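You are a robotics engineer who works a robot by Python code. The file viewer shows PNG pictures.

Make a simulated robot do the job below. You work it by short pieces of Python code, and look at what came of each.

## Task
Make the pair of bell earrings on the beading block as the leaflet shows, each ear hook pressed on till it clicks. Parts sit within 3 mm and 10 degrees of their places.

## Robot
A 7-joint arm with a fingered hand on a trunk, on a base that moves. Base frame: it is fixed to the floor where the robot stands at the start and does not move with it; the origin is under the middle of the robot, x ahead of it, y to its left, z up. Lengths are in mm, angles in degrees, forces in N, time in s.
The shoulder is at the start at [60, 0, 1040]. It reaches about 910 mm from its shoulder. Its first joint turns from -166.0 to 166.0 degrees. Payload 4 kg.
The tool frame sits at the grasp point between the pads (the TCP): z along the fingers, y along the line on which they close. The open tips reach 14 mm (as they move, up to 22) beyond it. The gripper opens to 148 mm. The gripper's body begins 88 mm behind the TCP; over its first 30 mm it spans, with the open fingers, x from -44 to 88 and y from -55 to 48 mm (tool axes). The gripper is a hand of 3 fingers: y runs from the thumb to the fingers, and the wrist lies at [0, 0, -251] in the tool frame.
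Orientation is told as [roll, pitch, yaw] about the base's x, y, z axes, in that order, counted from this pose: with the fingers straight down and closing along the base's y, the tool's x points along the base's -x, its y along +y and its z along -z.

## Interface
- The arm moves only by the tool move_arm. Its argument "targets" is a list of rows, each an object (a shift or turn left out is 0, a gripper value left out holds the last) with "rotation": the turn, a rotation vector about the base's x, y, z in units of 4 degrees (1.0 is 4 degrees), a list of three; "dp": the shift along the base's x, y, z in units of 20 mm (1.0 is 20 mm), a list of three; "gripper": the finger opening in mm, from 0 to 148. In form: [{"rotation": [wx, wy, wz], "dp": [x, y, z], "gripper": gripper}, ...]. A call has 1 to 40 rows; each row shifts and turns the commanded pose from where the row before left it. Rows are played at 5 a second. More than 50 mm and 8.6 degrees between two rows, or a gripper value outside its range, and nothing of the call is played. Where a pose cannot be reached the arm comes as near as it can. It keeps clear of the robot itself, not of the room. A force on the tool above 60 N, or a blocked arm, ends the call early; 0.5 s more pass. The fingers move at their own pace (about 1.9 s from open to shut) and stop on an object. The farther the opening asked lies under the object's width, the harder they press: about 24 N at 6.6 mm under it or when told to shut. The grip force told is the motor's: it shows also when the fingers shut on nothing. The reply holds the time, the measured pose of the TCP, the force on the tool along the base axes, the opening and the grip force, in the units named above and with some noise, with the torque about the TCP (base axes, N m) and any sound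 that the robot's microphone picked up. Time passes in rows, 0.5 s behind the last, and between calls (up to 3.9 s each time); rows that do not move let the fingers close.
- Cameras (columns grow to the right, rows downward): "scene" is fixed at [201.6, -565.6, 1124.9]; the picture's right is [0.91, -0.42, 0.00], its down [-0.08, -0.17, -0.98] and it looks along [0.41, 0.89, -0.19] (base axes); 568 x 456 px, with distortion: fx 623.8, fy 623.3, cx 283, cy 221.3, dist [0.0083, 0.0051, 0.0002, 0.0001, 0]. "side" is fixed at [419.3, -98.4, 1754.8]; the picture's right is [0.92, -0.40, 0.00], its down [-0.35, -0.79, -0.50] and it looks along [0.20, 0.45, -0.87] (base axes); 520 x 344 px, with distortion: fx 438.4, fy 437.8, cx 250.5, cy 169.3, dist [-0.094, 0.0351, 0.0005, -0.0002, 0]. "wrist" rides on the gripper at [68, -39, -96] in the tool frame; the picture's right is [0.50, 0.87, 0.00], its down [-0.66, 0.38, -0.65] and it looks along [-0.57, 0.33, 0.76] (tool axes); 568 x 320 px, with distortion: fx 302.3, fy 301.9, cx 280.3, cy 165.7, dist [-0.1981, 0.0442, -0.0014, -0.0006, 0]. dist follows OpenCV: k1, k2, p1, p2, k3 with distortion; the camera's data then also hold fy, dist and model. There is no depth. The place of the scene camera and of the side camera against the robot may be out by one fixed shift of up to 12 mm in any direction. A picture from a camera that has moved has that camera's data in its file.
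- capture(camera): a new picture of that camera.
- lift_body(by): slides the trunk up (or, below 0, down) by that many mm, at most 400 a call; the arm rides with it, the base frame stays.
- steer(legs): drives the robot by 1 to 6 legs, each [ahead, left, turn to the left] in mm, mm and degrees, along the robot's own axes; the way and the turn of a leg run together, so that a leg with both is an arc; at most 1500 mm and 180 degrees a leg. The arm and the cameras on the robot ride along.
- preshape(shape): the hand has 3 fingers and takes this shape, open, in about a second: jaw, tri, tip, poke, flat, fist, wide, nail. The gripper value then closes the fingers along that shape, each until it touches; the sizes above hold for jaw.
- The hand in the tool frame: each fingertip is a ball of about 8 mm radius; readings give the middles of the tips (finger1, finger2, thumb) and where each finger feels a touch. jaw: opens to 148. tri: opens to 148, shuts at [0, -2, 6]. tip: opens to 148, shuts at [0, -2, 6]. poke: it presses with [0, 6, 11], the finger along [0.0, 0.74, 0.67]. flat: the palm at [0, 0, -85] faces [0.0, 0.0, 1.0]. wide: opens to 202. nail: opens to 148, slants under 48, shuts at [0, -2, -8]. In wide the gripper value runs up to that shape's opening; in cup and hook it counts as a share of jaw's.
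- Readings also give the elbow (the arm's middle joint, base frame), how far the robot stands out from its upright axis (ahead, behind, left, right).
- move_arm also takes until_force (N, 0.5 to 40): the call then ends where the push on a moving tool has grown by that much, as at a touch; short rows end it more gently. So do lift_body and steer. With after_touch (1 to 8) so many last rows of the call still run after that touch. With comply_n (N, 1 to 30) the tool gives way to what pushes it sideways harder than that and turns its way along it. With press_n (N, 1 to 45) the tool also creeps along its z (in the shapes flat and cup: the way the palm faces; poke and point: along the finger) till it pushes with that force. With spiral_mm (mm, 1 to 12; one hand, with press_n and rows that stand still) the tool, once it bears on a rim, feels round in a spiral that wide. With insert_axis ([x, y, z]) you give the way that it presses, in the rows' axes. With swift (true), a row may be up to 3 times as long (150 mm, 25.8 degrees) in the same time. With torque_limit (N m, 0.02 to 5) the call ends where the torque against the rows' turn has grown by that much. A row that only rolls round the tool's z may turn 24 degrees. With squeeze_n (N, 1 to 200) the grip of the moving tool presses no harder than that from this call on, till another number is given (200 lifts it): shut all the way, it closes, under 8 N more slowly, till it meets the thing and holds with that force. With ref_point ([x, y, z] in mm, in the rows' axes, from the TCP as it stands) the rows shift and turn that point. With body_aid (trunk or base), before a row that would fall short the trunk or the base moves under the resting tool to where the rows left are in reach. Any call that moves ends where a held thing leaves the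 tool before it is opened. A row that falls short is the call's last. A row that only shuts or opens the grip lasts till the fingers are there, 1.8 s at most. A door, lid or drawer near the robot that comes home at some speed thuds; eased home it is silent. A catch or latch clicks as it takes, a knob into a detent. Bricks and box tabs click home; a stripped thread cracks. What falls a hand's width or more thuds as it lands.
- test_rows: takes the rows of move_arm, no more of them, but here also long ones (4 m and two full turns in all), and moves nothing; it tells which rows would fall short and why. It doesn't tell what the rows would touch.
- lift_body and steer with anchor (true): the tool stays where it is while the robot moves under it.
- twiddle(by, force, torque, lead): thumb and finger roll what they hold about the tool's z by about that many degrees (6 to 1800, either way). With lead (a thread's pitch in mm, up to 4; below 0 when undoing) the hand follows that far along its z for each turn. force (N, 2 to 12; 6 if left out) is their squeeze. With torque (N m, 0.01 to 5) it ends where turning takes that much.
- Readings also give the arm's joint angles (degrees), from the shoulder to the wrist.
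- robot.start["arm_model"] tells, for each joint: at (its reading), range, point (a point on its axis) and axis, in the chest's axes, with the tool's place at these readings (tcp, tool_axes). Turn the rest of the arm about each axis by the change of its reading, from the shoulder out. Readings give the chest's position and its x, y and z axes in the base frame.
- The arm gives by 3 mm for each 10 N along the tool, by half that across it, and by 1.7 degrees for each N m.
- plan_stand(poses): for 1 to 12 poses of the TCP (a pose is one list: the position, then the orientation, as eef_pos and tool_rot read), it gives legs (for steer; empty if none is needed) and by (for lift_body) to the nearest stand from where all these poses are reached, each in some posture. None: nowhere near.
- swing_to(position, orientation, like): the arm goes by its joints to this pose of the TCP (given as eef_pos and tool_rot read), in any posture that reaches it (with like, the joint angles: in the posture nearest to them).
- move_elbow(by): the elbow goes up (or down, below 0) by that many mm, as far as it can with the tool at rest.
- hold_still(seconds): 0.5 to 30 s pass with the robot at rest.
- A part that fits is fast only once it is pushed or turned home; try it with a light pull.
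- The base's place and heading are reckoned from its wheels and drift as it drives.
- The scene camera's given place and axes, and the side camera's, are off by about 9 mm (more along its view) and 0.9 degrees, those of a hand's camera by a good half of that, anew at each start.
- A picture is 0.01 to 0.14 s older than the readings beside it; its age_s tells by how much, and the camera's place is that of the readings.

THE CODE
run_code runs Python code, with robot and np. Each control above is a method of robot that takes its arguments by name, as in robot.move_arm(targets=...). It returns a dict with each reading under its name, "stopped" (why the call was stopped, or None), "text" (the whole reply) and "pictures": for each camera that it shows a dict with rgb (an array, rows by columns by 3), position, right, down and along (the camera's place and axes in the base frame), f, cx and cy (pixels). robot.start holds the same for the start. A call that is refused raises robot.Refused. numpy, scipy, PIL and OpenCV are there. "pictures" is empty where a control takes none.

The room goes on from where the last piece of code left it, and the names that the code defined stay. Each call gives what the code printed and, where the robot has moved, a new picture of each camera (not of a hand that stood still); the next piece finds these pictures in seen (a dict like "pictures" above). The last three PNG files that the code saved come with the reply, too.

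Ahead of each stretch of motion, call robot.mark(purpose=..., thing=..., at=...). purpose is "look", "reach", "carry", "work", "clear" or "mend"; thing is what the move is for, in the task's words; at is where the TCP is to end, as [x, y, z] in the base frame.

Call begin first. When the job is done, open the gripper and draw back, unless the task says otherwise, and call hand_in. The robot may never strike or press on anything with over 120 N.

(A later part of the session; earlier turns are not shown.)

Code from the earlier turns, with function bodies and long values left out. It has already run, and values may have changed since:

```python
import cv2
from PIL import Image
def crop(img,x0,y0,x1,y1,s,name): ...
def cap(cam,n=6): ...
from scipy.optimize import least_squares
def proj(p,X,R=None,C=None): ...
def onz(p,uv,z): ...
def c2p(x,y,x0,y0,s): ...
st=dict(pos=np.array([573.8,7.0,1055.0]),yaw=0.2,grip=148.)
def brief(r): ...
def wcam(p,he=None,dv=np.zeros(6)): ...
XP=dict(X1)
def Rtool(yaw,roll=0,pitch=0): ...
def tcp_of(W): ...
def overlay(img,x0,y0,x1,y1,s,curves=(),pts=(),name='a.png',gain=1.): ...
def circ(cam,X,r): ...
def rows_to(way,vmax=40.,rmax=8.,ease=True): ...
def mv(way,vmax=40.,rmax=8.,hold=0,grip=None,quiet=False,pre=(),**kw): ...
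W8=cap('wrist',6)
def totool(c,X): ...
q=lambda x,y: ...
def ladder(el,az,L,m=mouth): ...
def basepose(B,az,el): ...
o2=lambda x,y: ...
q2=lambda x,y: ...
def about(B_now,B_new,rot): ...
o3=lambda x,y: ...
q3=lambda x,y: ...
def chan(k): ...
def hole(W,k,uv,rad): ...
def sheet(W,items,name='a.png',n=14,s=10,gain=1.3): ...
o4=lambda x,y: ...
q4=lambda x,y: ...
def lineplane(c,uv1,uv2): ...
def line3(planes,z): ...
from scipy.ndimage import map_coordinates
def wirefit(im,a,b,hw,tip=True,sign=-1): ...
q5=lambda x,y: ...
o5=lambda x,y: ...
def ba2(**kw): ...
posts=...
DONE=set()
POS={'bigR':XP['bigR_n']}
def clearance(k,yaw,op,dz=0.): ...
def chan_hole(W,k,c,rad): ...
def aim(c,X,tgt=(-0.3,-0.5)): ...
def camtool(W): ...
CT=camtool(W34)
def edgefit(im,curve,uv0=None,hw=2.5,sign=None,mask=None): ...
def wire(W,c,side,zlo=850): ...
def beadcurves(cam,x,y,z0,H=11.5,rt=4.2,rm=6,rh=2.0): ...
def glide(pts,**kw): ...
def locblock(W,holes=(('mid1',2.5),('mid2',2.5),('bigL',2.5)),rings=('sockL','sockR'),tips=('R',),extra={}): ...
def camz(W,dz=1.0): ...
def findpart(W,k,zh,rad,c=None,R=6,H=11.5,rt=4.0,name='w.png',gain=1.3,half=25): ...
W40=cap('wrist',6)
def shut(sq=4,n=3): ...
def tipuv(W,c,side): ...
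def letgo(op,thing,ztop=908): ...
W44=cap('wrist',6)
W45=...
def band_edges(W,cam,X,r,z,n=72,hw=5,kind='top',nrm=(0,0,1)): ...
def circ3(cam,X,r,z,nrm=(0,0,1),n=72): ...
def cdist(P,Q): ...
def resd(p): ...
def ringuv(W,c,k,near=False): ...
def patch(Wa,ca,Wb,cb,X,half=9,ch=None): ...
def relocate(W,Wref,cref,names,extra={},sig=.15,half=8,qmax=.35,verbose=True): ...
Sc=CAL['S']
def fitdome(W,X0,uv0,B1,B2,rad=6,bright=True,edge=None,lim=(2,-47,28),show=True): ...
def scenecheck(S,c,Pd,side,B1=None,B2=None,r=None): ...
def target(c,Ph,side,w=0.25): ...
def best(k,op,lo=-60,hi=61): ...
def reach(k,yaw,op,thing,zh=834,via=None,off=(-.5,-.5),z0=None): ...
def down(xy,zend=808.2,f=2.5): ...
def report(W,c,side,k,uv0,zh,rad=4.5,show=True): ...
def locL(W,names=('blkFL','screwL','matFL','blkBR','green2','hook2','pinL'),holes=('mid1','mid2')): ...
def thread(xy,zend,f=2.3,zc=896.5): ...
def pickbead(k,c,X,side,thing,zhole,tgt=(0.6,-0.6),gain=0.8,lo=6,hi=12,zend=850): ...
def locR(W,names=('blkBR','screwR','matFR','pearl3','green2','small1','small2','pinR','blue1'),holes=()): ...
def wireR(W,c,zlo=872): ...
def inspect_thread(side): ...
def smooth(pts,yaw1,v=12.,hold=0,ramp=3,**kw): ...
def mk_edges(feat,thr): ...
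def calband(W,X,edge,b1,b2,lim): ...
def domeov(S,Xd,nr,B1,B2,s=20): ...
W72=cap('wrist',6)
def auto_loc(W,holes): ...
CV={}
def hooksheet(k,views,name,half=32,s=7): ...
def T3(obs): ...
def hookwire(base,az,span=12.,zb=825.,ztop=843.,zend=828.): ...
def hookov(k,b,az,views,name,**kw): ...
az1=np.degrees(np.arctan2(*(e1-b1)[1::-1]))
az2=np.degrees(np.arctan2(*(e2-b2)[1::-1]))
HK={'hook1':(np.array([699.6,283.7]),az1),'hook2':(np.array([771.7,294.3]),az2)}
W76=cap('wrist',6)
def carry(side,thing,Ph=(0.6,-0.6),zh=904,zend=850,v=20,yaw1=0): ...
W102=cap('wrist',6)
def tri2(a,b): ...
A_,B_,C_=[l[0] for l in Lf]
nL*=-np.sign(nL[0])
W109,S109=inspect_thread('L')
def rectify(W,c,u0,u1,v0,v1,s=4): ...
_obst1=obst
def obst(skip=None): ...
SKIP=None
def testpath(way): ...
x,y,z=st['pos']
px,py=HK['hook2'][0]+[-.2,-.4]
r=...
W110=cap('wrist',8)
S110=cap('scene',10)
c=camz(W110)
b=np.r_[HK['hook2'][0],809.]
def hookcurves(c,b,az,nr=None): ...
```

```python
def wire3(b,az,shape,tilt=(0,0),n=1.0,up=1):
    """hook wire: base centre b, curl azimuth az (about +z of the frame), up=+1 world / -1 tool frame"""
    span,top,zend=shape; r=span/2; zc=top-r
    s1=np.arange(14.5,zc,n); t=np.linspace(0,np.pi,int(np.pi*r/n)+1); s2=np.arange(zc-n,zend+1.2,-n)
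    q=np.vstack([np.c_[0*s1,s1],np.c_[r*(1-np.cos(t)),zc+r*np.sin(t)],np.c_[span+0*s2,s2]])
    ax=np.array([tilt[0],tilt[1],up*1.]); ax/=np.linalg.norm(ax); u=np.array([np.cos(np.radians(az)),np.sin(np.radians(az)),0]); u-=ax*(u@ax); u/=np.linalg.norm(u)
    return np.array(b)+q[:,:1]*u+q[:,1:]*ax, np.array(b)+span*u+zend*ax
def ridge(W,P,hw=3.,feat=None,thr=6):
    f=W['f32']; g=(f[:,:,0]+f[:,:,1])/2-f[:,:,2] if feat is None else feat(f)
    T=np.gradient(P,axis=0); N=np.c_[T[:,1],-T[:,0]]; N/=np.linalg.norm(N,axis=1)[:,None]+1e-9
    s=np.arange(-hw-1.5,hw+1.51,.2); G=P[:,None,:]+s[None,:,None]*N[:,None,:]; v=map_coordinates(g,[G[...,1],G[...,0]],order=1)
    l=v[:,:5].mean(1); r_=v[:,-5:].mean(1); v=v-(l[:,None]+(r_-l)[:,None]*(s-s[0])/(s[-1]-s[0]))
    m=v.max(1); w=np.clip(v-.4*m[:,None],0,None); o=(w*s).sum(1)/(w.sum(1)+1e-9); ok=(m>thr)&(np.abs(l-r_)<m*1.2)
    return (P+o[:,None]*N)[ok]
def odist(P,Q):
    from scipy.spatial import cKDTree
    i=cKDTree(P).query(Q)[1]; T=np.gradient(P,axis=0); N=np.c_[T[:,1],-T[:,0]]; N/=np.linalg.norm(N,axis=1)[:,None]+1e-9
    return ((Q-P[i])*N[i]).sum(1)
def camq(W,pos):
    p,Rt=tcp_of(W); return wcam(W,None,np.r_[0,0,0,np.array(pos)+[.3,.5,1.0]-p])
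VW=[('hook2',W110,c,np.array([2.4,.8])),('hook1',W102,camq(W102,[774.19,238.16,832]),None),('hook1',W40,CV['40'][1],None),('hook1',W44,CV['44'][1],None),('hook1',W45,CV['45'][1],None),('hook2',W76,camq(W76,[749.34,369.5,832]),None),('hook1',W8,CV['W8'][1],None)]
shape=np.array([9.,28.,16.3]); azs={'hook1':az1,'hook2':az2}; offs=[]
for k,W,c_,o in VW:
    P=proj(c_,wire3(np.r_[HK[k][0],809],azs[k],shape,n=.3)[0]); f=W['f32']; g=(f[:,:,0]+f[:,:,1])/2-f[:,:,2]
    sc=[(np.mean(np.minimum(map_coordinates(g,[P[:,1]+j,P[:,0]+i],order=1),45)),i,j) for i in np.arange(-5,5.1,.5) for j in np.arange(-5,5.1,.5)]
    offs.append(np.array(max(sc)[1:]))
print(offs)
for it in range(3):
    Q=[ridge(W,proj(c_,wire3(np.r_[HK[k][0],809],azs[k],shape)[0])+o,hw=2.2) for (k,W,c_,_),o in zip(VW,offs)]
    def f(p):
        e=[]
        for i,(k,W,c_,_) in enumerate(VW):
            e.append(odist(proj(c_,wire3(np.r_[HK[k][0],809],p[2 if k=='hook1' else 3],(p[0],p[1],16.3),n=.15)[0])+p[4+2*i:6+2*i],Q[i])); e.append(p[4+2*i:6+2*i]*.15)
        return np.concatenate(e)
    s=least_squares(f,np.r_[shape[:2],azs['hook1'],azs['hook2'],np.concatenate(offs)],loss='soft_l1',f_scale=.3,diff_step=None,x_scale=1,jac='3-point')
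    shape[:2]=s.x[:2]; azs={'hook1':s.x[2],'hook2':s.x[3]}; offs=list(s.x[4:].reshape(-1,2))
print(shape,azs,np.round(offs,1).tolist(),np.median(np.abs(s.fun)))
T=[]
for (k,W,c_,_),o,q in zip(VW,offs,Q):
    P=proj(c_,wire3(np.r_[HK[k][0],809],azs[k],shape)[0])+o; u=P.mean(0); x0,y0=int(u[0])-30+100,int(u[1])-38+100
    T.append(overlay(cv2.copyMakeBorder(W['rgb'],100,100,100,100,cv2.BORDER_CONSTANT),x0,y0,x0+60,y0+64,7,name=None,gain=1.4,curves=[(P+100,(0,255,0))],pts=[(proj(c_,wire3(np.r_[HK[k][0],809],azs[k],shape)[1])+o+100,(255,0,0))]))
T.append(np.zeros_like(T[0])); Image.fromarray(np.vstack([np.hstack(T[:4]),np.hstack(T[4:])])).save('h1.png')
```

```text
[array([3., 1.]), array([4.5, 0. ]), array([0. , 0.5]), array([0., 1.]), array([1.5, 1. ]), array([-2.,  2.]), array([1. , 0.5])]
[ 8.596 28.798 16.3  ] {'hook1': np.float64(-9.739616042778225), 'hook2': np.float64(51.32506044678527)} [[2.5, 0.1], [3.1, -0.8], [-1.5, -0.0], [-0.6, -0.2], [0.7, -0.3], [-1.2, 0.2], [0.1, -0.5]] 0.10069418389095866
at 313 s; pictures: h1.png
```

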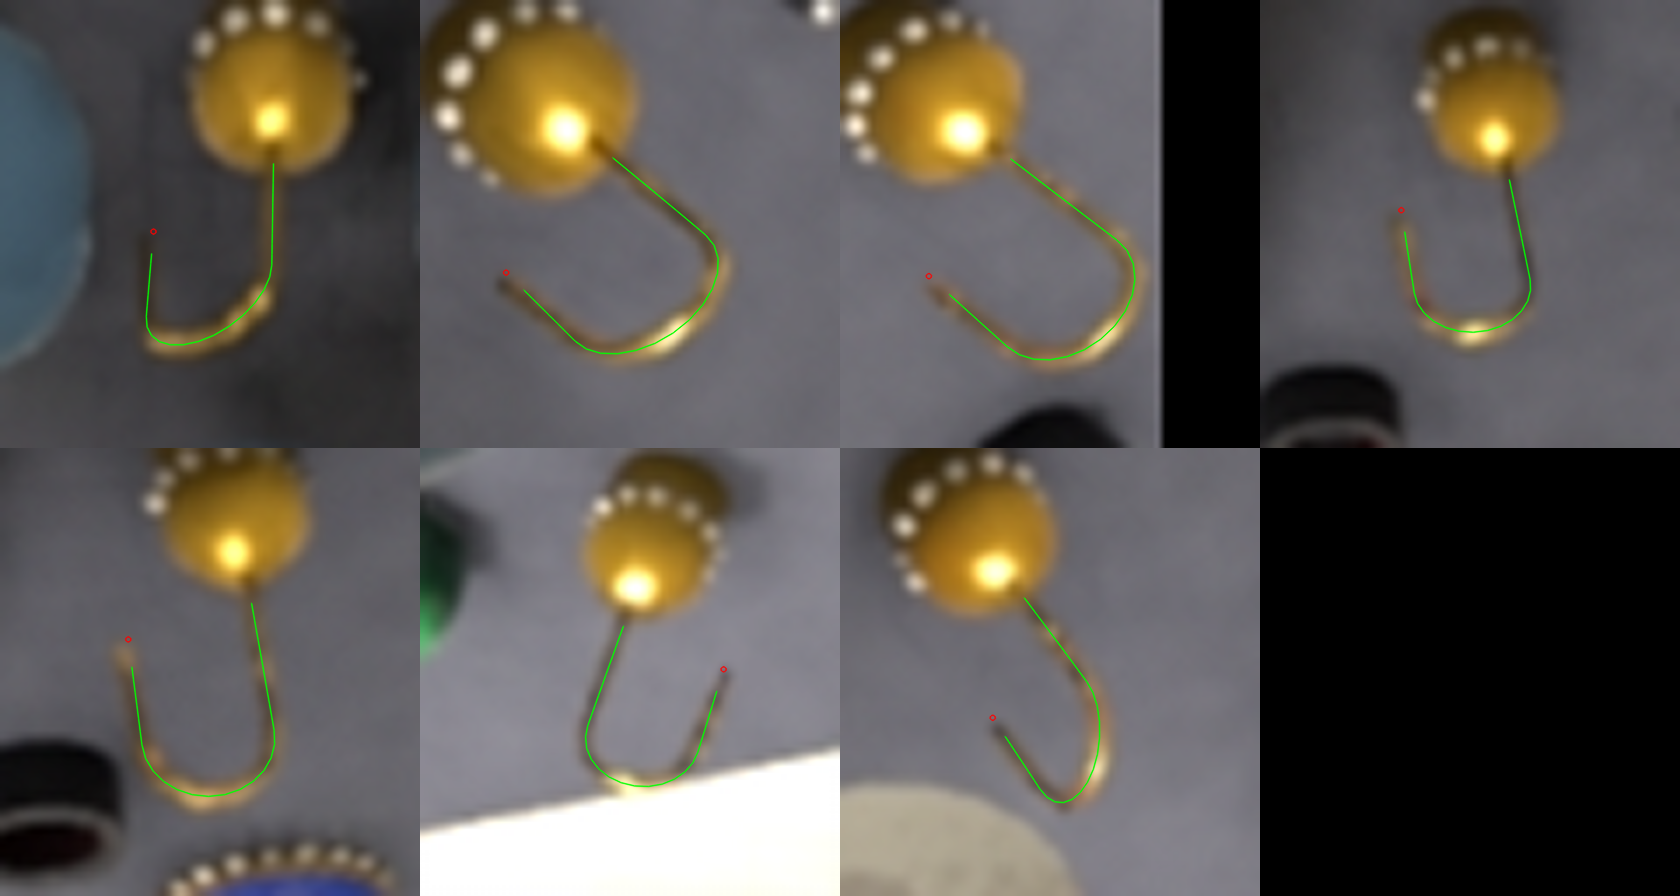

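```python
shape[2]=17.2
b0=np.r_[HK['hook2'][0],829.]; X=onz(c,proj(c,b0)[0]+offs[0],829.)[0]; print(totool(c,X))
xy=st['pos'][:2]+0.85*(aim(c,X,(0.1,0.1))-st['pos'][:2]); print(xy)
down(xy,808.6)
if st['pos'][2]<811:
    r=shut(4); W111=cap('wrist',8); S111=cap('scene',8)
    overlay(W111['rgb'],235,135,320,235,9,name='w.png',gain=1.6)
```

```text
[0.941 1.198 5.999]
[770.475 293.328]
cmd [770.48 293.33 808.6 ]
{'t': 314.4, 'stopped': None, 'eef_pos': [771.0, 294.1, 808.1], 'tool_rot': [0.0, -0.1, 83.2], 'contact_force': [0.1, -0.8, -0.1], 'gripper_width': 21.9, 'finger_force': 0.0}
   fingertips: [[16.9, 9.3, -8.2], [-17.2, 9.9, -7.9], [-0.4, -19.5, -7.2]]
   joint angles: [9.9, 55.1, 43.5, 84.4, -41.8, 57.4, -128.7]
   joints allow a turn about the tool's z of: [360.0, -50.0]
   chest position: [197.8, 132.3, 1038.9]
{'t': 315.8, 'stopped': None, 'eef_pos': [771.0, 294.1, 808.1], 'tool_rot': [0.0, -0.1, 83.2], 'contact_force': [0.0, 0.2, 0.1], 'gripper_width': 6.7, 'finger_force': 3.7}
   mean force: [0.01, -0.18, 0.08]
   fingertips: [[10.4, 4.5, -8.4], [-9.0, 4.7, -8.0], [0.4, -10.7, -8.0]]
   touch: [[4.3, 1.6, -7.9], [-3.6, 1.9, -8.1], [-0.2, -4.8, -8.4]]
   joint angles: [9.9, 55.1, 43.5, 84.4, -41.8, 57.4, -128.7]
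   joints allow a turn about the tool's z of: [360.0, -50.0]
   chest position: [197.8, 132.2, 1038.9]
at 316 s; pictures: scene, wrist, side, w.png
```

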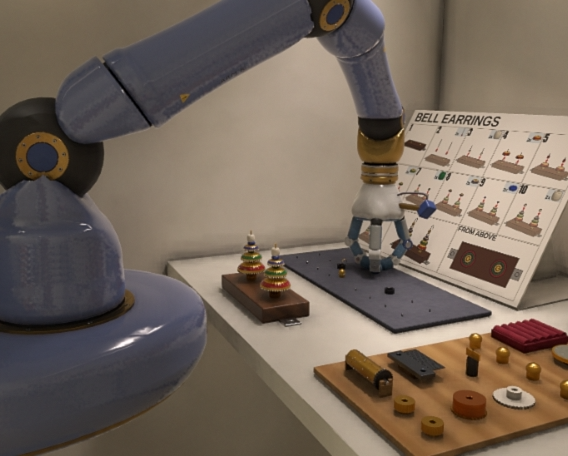

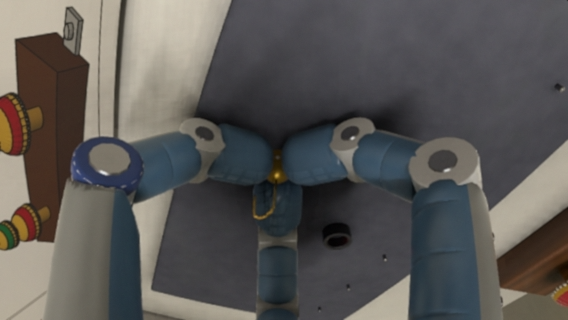

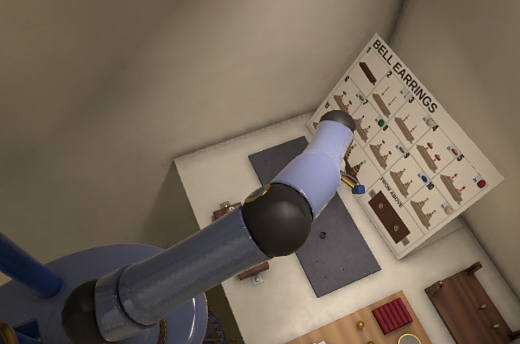

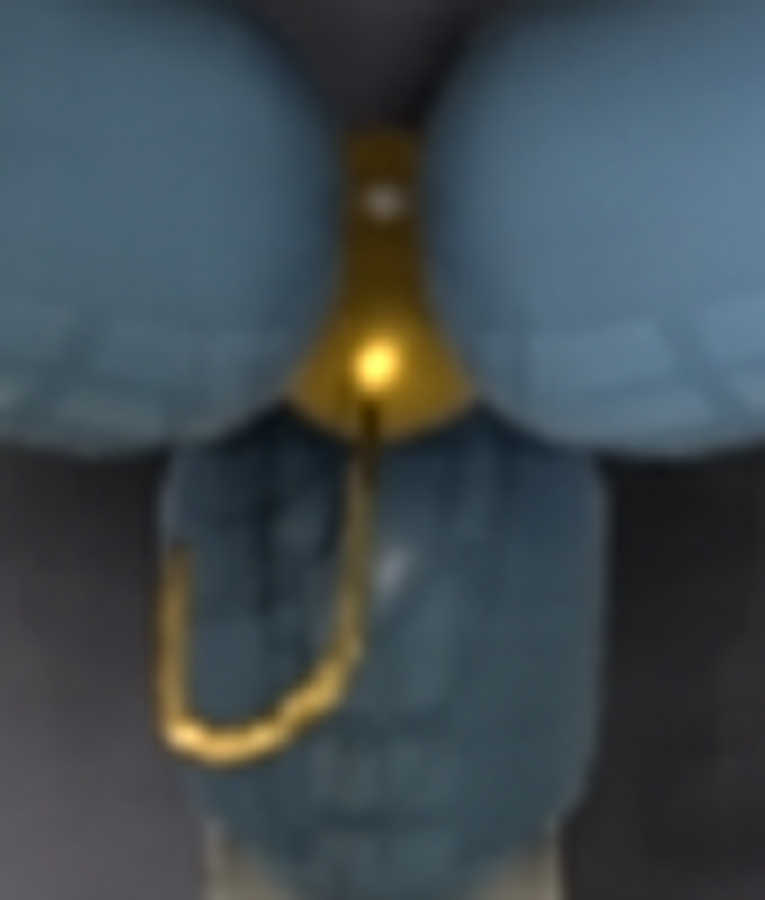

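```python
def fithook(W,p0,uv_base,uv_end,uv_edge,zprior=(0.6,.4),scene=None,show=True,name='w.png'):
    """p: base centre (tool), curl az (tool frame), tilt x,y"""
    p=np.array(p0,float); toward=np.array([68,-39.,0])/np.hypot(68,39)
    def geo(p,n=1.): 
        P,e=wire3(p[:3],p[3],shape,p[4:6],n,up=-1); ax=np.r_[p[4:6],-1]; ax/=np.linalg.norm(ax); return P,e,ax
    for it in range(4):
        Q=ridge(W,proj(CT,geo(p)[0]),hw=3.5 if it<2 else 2.5)
        def f(p):
            P,e,ax=geo(p,.15); t=toward-ax*(toward@ax)
            out=[odist(proj(CT,P),Q)/.25*.6,(proj(CT,e)[0]-uv_end)/[.6,1.2],(proj(CT,p[:3]+HB*ax)[0]-uv_base)/[.3,.6],[(proj(CT,p[:3]+RB*t)[0][1]-uv_edge)/.4,(p[2]-zprior[0])/zprior[1]]]
            if scene is not None: out.append(scene(p,P,e,ax))
            return np.concatenate(out)
        s=least_squares(f,p,loss='soft_l1',x_scale=[1,1,1,5,.03,.03],jac='3-point'); p=s.x
    sd=np.sqrt(np.diag(np.linalg.inv(s.jac.T@s.jac)))
    P,e,ax=geo(p); print('base',p[:3].round(2),'az',p[3].round(1),'tilt',np.degrees(p[4:]).round(1),'sd',sd[:4].round(2),np.degrees(sd[4:]).round(1),'res',s.fun[len(Q):].round(1))
    if show: overlay(W['rgb'],235,135,320,235,9,name=name,gain=1.4,curves=[(proj(CT,P),(0,255,0)),(circ3(CT,p[:3],RB,0,ax),(0,255,255)),(proj(CT,np.array([p[:3],p[:3]+HB*ax])),(255,0,0))],pts=[(proj(CT,e),(255,0,0))])
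    return p
HB,RB=12.4,5.1
def az_tool(az_world,yaw): return 180-(az_world-yaw)
p111=fithook(W111,[0.5,-0.2,0.6,az_tool(51.3,83.1),0,0],c2p(371,402,235,135,9),c2p(180,545,235,135,9),c2p(380,128,235,135,9)[1])
print(az_tool(51.3,83.1))
```

```text
base [ 0.95 -0.05  0.75] az 211.1 tilt [-2.1 -1. ] sd [0.37 0.27 0.42 0.96] [1.1 0.5] res [ 0.6  0.4 -1.5  0.4 -0.6  0.4]
211.8
at 316 s; pictures: w.png
```

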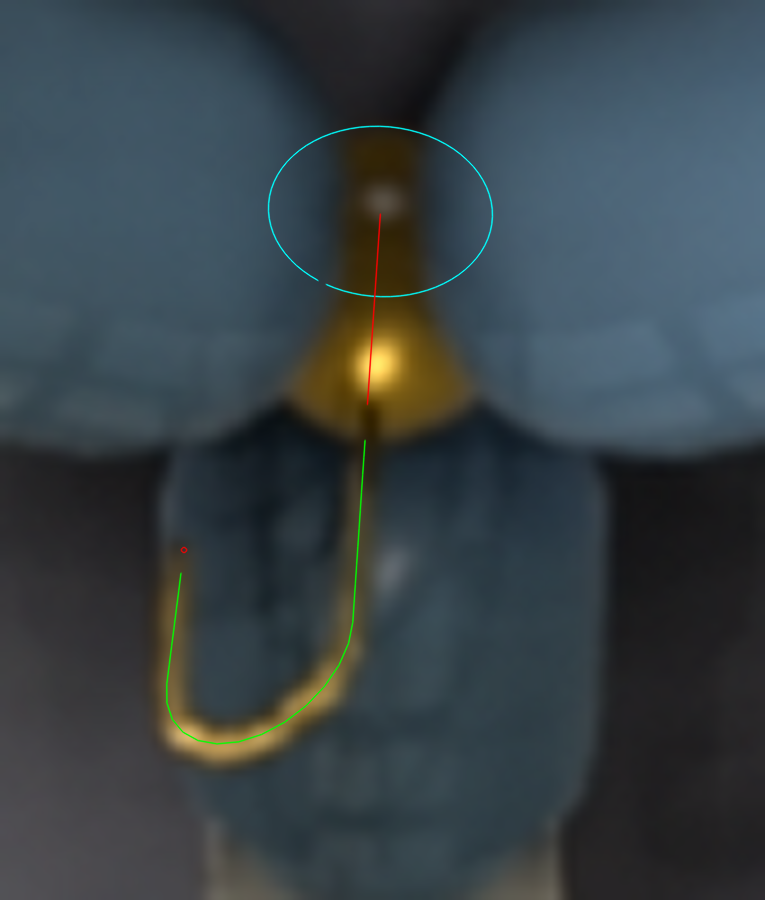

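```python
def smooth2(pts,yaw1,v=12.,hold=0,ramp=3,yawspan=(.1,.88),**kw):
    Q,Y=smooth(pts,yaw1,v=v,ramp=ramp,dry=True); n=len(Q)-1; y0=Y[0]
    i=np.arange(n)+.5; a,b=yawspan[0]*n,yawspan[1]*n; w=np.clip(np.minimum(i-a,b-i)/3.5,0,1); dY=w/w.sum()*(yaw1-y0)
    assert np.abs(dY).max()<8.4 and n+hold<=40,(np.abs(dY).max(),n)
    rows=[dict(dp=[float(x) for x in (Q[j+1]-Q[j])/20],rotation=[0,0,float(dY[j]/4)]) for j in range(n)]+[dict(dp=[0,0,0])]*hold
    r=robot.move_arm(targets=rows,**kw); st.update(pos=Q[-1].copy(),R=Rtool(yaw1),r=r)
    if r['stopped']: print('STOPPED',r['stopped']); st['pos']=np.array(r['eef_pos'],float)
    print('cmd',st['pos'].round(2),n,'rows',np.abs(dY).max().round(1)); brief(r); return r
DONE.add('hook2'); XP['tipR']=np.array([545.7,201.3,897.8])
yawp=-59.; x,y,_=st['pos']; t=XP['tipR'][:2]-(Rtool(yawp)@np.r_[p111[:2],0])[:2]-[0.2,0.2]; u=(t-[x,y])/np.linalg.norm(t-[x,y]); print(t)
robot.mark(purpose='carry',thing='ear hook onto the right pin',at=[t[0],t[1],890])
r=smooth2([(x,y,868),(x+30*u[0],y+30*u[1],902),(t[0]-60*u[0],t[1]-60*u[1],918),(t[0]-4*u[0],t[1]-4*u[1],920),(t[0],t[1],913),(t[0],t[1],905)],yawp,v=11.5,hold=1,yawspan=(.12,.86))
W112=cap('wrist',10); S112=cap('scene',16)
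a=overlay(W112['rgb'],235,105,320,235,7,name=None,gain=1.3); b=overlay(S112['rgb'],250,205,300,270,14,name=None,gain=1.3); Image.fromarray(np.hstack([a,b])).save('w.png')
```

```text
[546.037 200.309]
cmd [546.04 200.31 905.  ] 31 rows 7.3
{'t': 322.4, 'stopped': None, 'eef_pos': [545.2, 201.0, 905.5], 'tool_rot': [-0.2, -0.3, -59.1], 'contact_force': [0.0, 0.5, -0.4], 'gripper_width': 6.8, 'finger_force': 2.7}
   fingertips: [[9.6, 4.1, -9.3], [-7.4, 6.5, -8.4], [0.4, -10.7, -8.0]]
   touch: [[5.7, 0.9, -7.7], [-3.7, 3.0, -7.3], [-0.2, -5.4, -8.0]]
   joint angles: [10.1, 3.5, 24.1, 135.4, -2.5, 41.7, -14.9]
   joints allow a turn about the tool's z of: [190.0, -160.0]
   chest position: [197.7, 132.3, 1038.9]
at 322 s; pictures: scene, wrist, side, w.png
```

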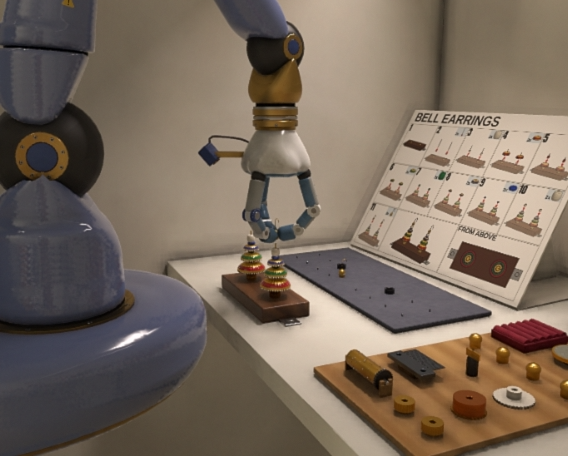

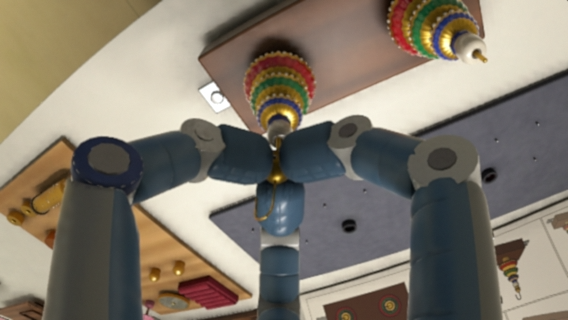

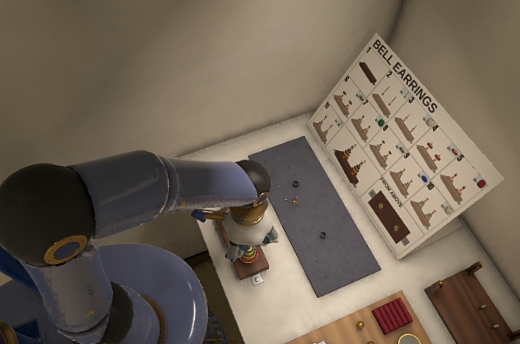

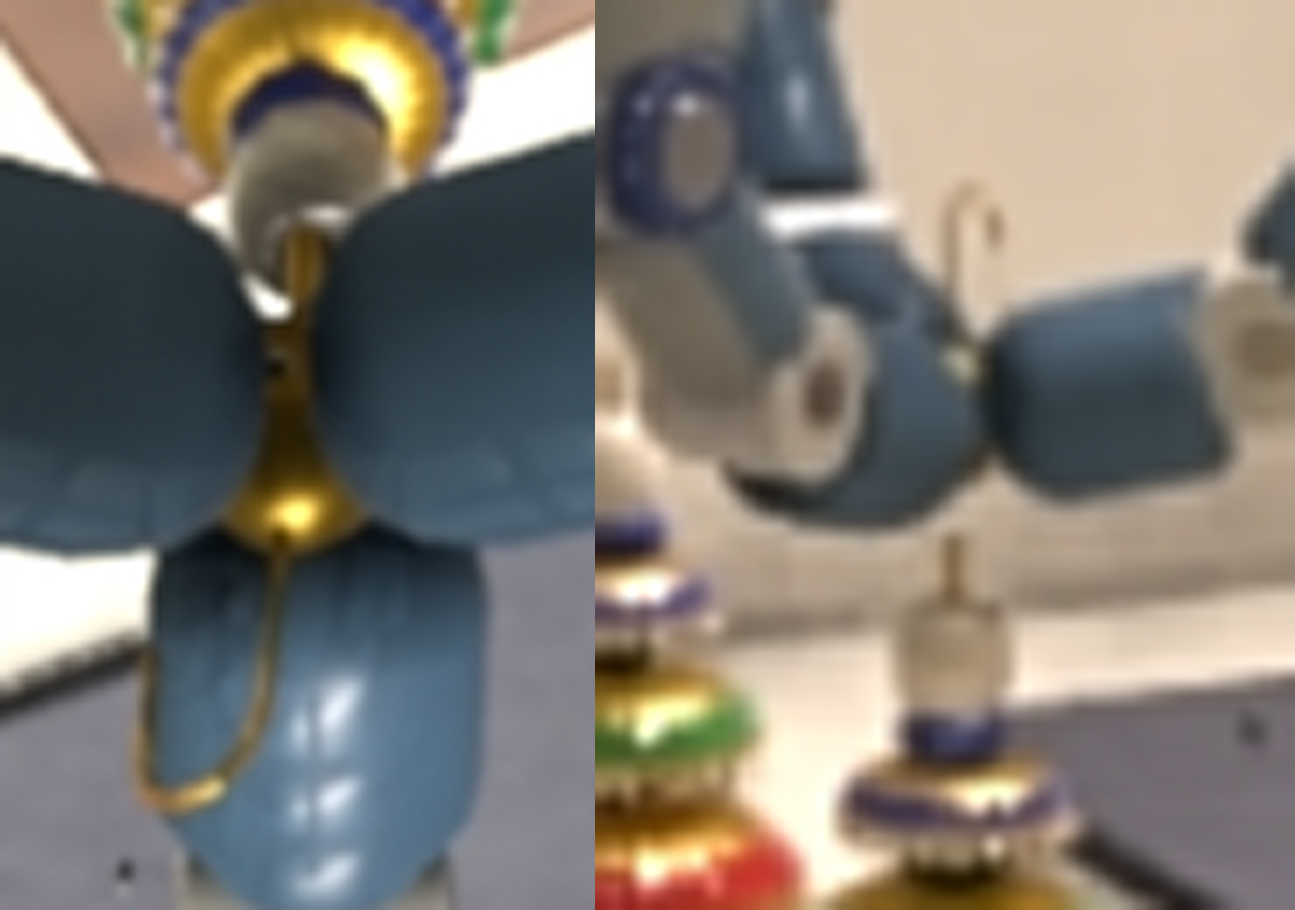

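```python
c0=wcam(W112)
overlay(W112['rgb'],0,0,568,320,2,pts=[(proj(c0,XP[k]),(0,255,0)) for k in ['tipL','tipR','blkFR','blkBR','blkBL','screwR','matFR','matBR','pinR','pinL']]+[(proj(c0,np.r_[p_[:2],813.3]),(255,0,255)) for p_ in posts],name='w.png')
def scene_pin(S,side):
    u=proj(Sc,XP['tip'+side])[0]; g=S['f32'][:,:,2]; rows=np.arange(int(round(u[1]))+1,int(round(u[1]))+4); xs=np.arange(int(round(u[0]))-4,int(round(u[0]))+5)
    v=g[rows][:,xs].mean(0); bg=np.polyval(np.polyfit(xs[[0,1,-2,-1]],v[[0,1,-2,-1]],1),xs); w=np.clip(bg-v,0,None); w=np.clip(w-.2*w.max(),0,None); return (w*xs).sum()/w.sum(),u
print(scene_pin(S112,'R'),scene_pin(S110,'R'),scene_pin(S110,'L'))
g=S112['f32'][:,:,2]
for row in range(218,230):
    xs=np.arange(272,283); print(row,np.round(g[row,xs]).astype(int))
```

```text
(np.float64(275.13242943883535), array([274.743, 243.362])) (np.float64(275.14167619931226), array([274.743, 243.362])) (np.float64(250.51075803332085), array([250.48 , 230.192]))
218 [134 133 133 123 108 116 129 133 133 133 132]
219 [136 134 128 107 109 118 121 132 133 133 133]
220 [137 136 123 100 125 119  94 128 134 133 134]
221 [135 137 121  96 132 129  87 123 134 134 134]
222 [132 141 123  95 132 132 106 129 134 134 134]
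223 [114 141 127  95 131 133 127 133 134 134 135]
224 [ 82 113 122  97 132 132 129 132 135 136 138]
225 [ 79  81  92  92 132 132 130 134 140 142 142]
226 [ 87  77  70  84 129 134 131 125 131 122 115]
227 [ 89  77  63  64 112 139 128  99  92  90  90]
228 [ 87  70  54  50  85 126  95  68  72  81  86]
229 [83 80 63 61 64 72 53 54 67 78 83]
at 322 s; pictures: w.png
```

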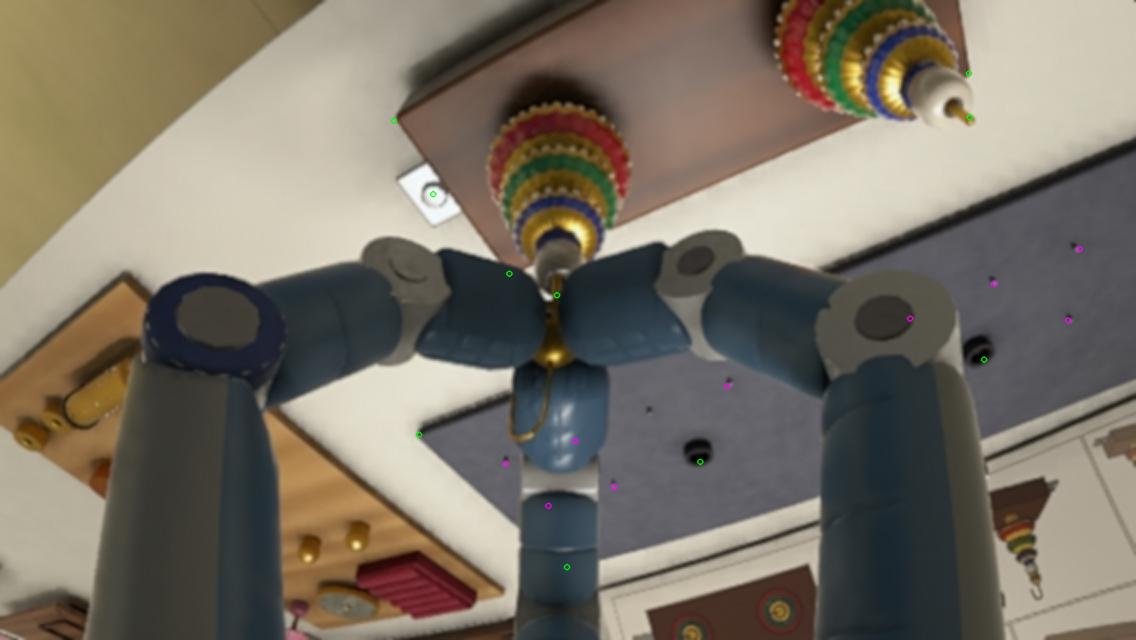

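```python
import inspect
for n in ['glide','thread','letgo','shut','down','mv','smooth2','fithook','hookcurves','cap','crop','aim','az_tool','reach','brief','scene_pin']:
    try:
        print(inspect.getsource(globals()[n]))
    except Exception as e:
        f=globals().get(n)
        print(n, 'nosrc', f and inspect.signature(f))
print(st, XP, HK, p111)
```

```text
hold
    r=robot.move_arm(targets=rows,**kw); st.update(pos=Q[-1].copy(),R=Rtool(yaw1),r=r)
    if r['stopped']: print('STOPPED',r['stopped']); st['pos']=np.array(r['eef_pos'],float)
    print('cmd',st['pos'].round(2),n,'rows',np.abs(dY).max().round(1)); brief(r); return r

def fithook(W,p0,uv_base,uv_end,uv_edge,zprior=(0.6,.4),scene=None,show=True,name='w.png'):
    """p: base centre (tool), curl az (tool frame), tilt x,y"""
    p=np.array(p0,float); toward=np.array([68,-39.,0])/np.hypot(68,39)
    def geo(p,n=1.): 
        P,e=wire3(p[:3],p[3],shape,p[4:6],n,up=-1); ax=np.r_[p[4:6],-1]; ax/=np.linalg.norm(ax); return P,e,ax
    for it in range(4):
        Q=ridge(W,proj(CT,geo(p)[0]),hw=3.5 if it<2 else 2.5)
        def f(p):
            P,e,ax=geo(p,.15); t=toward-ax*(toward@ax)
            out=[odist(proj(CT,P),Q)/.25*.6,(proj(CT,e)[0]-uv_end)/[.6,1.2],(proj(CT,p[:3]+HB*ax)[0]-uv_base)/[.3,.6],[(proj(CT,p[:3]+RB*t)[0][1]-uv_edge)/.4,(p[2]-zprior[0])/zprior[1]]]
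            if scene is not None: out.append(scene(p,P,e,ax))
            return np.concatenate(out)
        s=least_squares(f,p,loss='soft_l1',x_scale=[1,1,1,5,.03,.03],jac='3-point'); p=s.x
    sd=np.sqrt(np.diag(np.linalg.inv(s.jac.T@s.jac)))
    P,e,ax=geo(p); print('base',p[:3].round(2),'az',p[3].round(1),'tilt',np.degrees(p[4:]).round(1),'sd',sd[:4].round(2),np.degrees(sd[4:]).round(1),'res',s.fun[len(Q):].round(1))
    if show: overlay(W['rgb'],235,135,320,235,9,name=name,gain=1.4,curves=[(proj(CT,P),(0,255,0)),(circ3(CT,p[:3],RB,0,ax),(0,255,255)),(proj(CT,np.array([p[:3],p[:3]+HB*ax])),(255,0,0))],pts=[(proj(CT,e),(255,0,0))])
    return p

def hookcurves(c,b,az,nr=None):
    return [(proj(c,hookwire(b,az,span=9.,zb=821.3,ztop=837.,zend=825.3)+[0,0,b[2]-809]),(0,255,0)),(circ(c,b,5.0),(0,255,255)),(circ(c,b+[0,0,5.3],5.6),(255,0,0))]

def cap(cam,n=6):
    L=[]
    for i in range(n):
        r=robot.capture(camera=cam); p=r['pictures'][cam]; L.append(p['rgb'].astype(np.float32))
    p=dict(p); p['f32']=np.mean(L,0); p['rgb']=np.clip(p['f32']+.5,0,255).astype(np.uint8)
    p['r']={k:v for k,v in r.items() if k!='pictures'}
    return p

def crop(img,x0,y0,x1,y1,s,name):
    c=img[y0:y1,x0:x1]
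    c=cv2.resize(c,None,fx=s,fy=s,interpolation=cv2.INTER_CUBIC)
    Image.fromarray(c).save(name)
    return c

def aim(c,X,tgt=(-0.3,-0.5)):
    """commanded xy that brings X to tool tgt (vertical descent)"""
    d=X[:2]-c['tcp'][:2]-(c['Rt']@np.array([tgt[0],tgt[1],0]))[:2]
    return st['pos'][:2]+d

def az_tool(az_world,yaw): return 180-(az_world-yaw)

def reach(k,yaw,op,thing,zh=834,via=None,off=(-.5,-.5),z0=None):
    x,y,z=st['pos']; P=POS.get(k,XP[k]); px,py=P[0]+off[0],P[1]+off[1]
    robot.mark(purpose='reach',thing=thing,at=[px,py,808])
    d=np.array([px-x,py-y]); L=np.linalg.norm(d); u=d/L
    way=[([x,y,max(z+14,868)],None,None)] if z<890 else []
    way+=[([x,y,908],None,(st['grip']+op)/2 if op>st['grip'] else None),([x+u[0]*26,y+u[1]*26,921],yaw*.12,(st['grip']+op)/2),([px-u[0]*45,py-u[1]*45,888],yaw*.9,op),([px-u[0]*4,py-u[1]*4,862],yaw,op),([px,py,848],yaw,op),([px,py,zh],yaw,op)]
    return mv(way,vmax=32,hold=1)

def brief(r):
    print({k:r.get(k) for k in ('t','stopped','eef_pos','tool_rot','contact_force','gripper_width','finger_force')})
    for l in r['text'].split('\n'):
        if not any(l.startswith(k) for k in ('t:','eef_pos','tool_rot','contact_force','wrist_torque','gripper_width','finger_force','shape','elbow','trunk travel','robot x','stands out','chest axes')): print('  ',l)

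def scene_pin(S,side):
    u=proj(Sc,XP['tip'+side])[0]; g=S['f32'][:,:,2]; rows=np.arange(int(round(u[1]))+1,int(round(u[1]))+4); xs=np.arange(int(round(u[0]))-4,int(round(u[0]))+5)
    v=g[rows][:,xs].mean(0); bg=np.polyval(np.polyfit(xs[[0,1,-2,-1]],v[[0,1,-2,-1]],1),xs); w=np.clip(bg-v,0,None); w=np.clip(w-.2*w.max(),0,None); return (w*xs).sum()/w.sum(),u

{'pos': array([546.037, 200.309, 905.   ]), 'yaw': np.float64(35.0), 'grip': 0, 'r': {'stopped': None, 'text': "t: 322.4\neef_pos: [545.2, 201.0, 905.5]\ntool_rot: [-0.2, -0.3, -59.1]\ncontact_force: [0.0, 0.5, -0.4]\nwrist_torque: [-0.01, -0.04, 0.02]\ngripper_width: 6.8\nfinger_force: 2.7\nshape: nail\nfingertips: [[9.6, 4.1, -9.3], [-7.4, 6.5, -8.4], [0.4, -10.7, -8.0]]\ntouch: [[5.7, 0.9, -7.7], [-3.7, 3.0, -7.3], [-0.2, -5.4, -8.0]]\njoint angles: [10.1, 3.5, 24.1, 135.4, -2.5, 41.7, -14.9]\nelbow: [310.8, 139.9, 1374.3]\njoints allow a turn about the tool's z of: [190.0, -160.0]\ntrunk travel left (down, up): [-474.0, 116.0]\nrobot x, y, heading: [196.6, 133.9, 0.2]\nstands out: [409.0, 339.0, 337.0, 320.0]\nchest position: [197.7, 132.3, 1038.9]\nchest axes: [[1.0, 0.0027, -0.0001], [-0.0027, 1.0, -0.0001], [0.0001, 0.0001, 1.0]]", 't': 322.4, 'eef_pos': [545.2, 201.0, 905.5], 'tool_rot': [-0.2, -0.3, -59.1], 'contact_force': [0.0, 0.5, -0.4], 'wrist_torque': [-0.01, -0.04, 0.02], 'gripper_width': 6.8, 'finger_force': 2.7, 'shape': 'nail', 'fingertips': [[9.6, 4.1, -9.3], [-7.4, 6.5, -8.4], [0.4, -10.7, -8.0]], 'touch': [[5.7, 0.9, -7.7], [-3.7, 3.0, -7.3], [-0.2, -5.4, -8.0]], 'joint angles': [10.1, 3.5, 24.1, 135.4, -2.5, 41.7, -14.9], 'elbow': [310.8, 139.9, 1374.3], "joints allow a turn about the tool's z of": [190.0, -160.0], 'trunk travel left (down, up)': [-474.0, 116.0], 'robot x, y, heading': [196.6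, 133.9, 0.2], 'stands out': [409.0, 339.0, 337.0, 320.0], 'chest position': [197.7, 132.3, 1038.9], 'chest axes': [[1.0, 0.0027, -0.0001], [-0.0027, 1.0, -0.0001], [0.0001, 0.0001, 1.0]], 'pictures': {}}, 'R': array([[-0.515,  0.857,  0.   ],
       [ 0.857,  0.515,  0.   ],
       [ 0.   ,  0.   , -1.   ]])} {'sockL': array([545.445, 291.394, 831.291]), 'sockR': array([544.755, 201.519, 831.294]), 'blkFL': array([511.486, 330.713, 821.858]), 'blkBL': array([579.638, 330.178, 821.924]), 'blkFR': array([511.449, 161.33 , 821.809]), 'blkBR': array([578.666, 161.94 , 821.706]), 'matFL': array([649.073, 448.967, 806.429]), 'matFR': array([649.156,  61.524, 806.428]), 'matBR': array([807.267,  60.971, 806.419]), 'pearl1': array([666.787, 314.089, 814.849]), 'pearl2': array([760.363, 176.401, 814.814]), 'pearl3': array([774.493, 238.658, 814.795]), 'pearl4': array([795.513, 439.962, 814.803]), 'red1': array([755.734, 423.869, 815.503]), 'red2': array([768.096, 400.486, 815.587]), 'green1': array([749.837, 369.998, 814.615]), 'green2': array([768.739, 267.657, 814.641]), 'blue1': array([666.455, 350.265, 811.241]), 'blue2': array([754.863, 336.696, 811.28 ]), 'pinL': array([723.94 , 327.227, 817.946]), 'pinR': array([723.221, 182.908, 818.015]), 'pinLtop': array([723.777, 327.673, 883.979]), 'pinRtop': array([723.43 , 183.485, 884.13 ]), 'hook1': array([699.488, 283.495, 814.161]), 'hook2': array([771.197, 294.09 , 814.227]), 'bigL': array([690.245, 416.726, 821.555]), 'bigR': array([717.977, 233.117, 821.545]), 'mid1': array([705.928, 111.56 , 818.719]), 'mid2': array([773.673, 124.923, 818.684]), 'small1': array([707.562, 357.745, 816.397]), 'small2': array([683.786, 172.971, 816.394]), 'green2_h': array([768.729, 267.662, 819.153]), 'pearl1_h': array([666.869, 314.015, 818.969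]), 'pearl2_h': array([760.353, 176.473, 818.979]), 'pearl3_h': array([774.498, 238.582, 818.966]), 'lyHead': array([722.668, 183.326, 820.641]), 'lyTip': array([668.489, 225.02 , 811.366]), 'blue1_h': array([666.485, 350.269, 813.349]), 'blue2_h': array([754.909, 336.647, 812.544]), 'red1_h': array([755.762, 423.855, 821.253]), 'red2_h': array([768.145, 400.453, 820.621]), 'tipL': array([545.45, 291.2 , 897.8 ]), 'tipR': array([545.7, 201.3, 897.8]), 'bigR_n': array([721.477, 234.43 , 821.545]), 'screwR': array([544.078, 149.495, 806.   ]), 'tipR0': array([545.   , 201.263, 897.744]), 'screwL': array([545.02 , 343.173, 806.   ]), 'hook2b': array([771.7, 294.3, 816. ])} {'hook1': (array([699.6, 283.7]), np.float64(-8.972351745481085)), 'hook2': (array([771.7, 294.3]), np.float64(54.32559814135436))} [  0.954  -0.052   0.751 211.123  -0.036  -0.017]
at 322 s; pictures: none, as the robot has not moved
```

```python
W113=cap('wrist',10); S113=cap('scene',10)
crop(W113['rgb'],225,110,335,240,8,'w.png'); crop(S113['rgb'],235,200,305,310,9,'s.png')
Image.fromarray(W113['rgb']).resize((1136,640)).save('wf.png')
print(W113['r']['eef_pos'])
```

```text
Traceback (most recent call last):
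  File "code161", line 4, in <module>
    print(W113['r']['eef_pos'])
          ~~~~~~~~~^^^^^^^^^^^
KeyError: 'eef_pos'
at 322 s; pictures: w.png, s.png, wf.png
```

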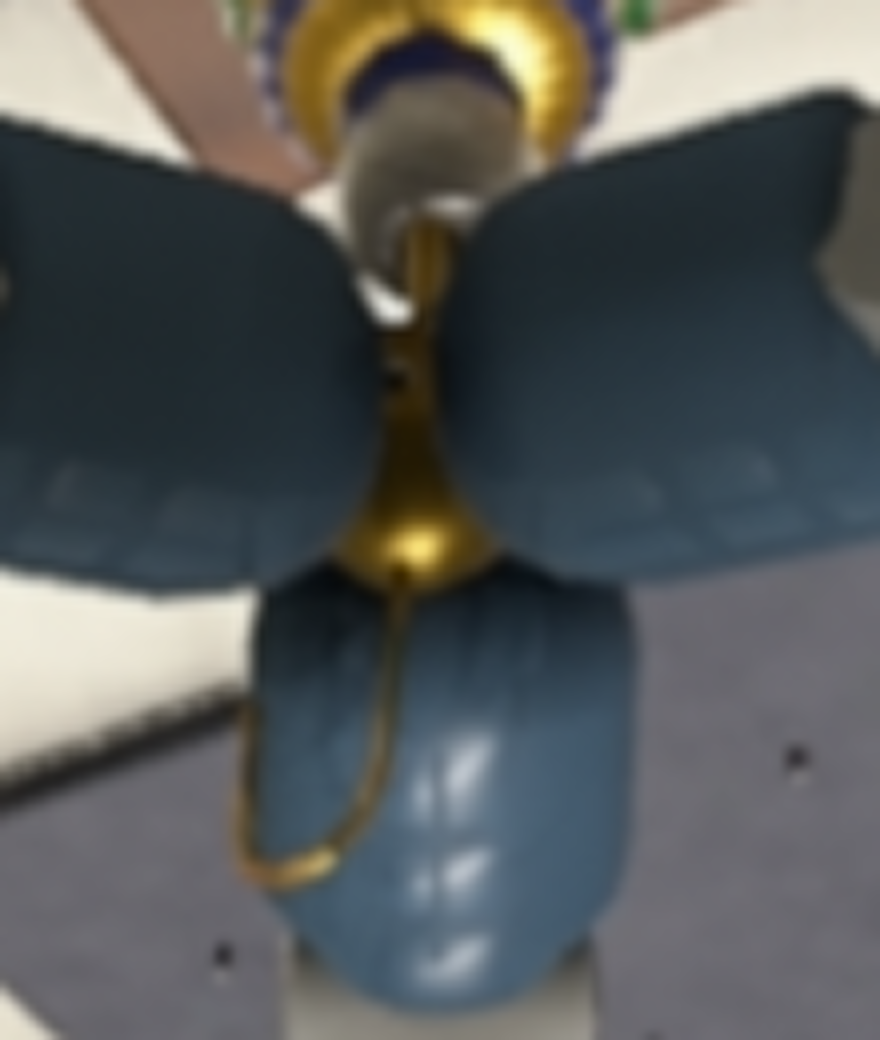

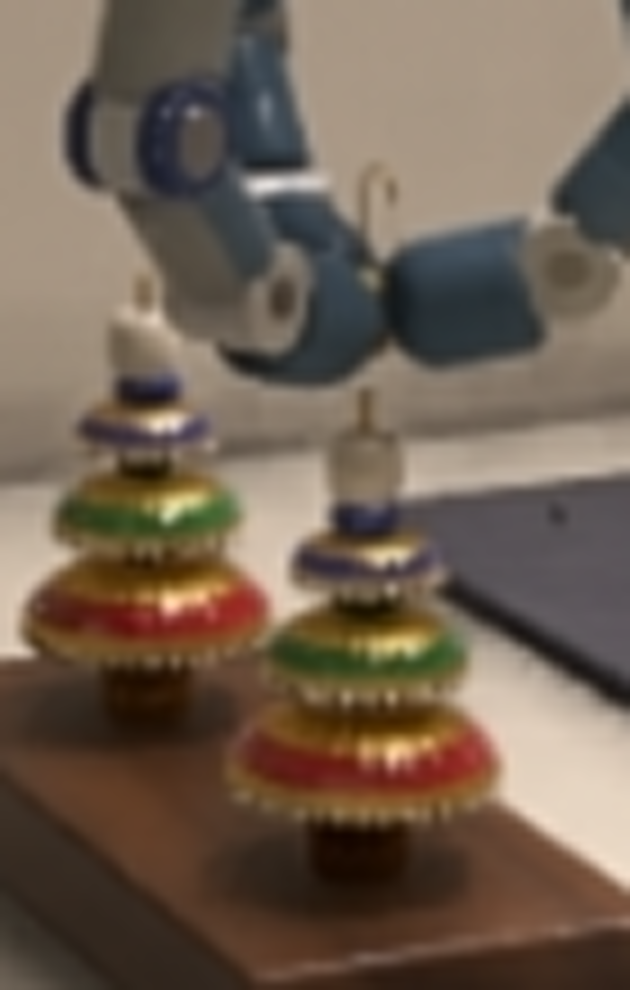

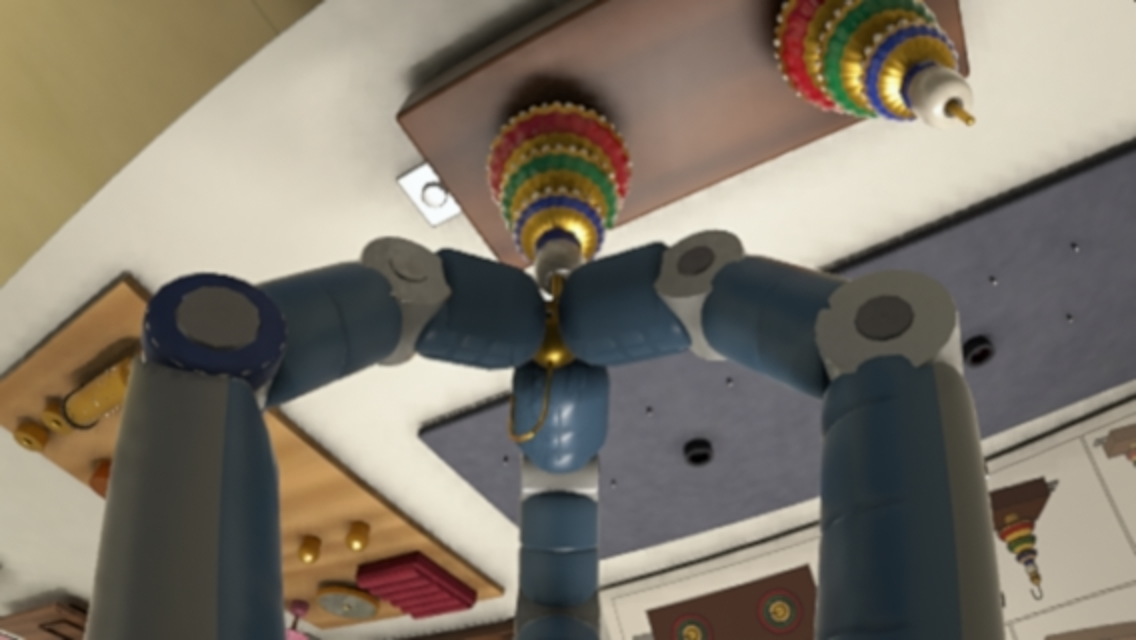

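```python
p113=fithook(W113,p111,np.array([274.7,181.]),np.array([255.6,197.]),150.2)
print(HB,RB)
print(proj(CT,np.array([[p113[0],p113[1],z] for z in (0,2,4,6,7,8,9,10,14)])))
```

```text
base [0.02 0.33 0.95] az 201.2 tilt [-1.4 -2.2] sd [0.42 0.3  0.58 0.83] [1.2 0.5] res [ 1.5  1.4 -0.4 -0.8 -0.4  0.9]
12.4 5.1
[[276.418 161.3  ]
 [276.474 158.218]
 [276.53  155.209]
 [276.584 152.274]
 [276.61  150.832]
 [276.637 149.407]
 [276.663 148.   ]
 [276.689 146.609]
 [276.789 141.207]]
at 322 s; pictures: w.png
```

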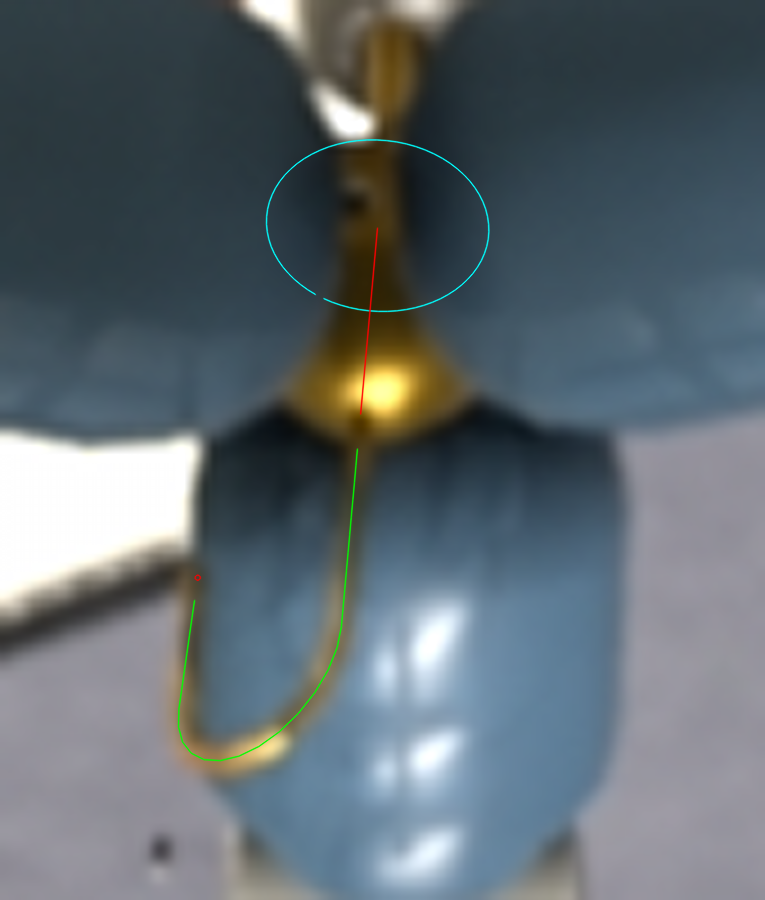

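```python
a=crop(W111['rgb'],240,140,310,235,10,'w.png'); b=crop(W113['rgb'],240,140,310,235,10,'w.png')
g=lambda x:np.clip(x*1.5,0,255).astype(np.uint8)
Image.fromarray(np.hstack([g(a),g(b)])).save('w.png')
crop(S113['rgb'],262,212,292,252,24,'s.png')
```

```text
at 322 s; pictures: w.png, s.png
```

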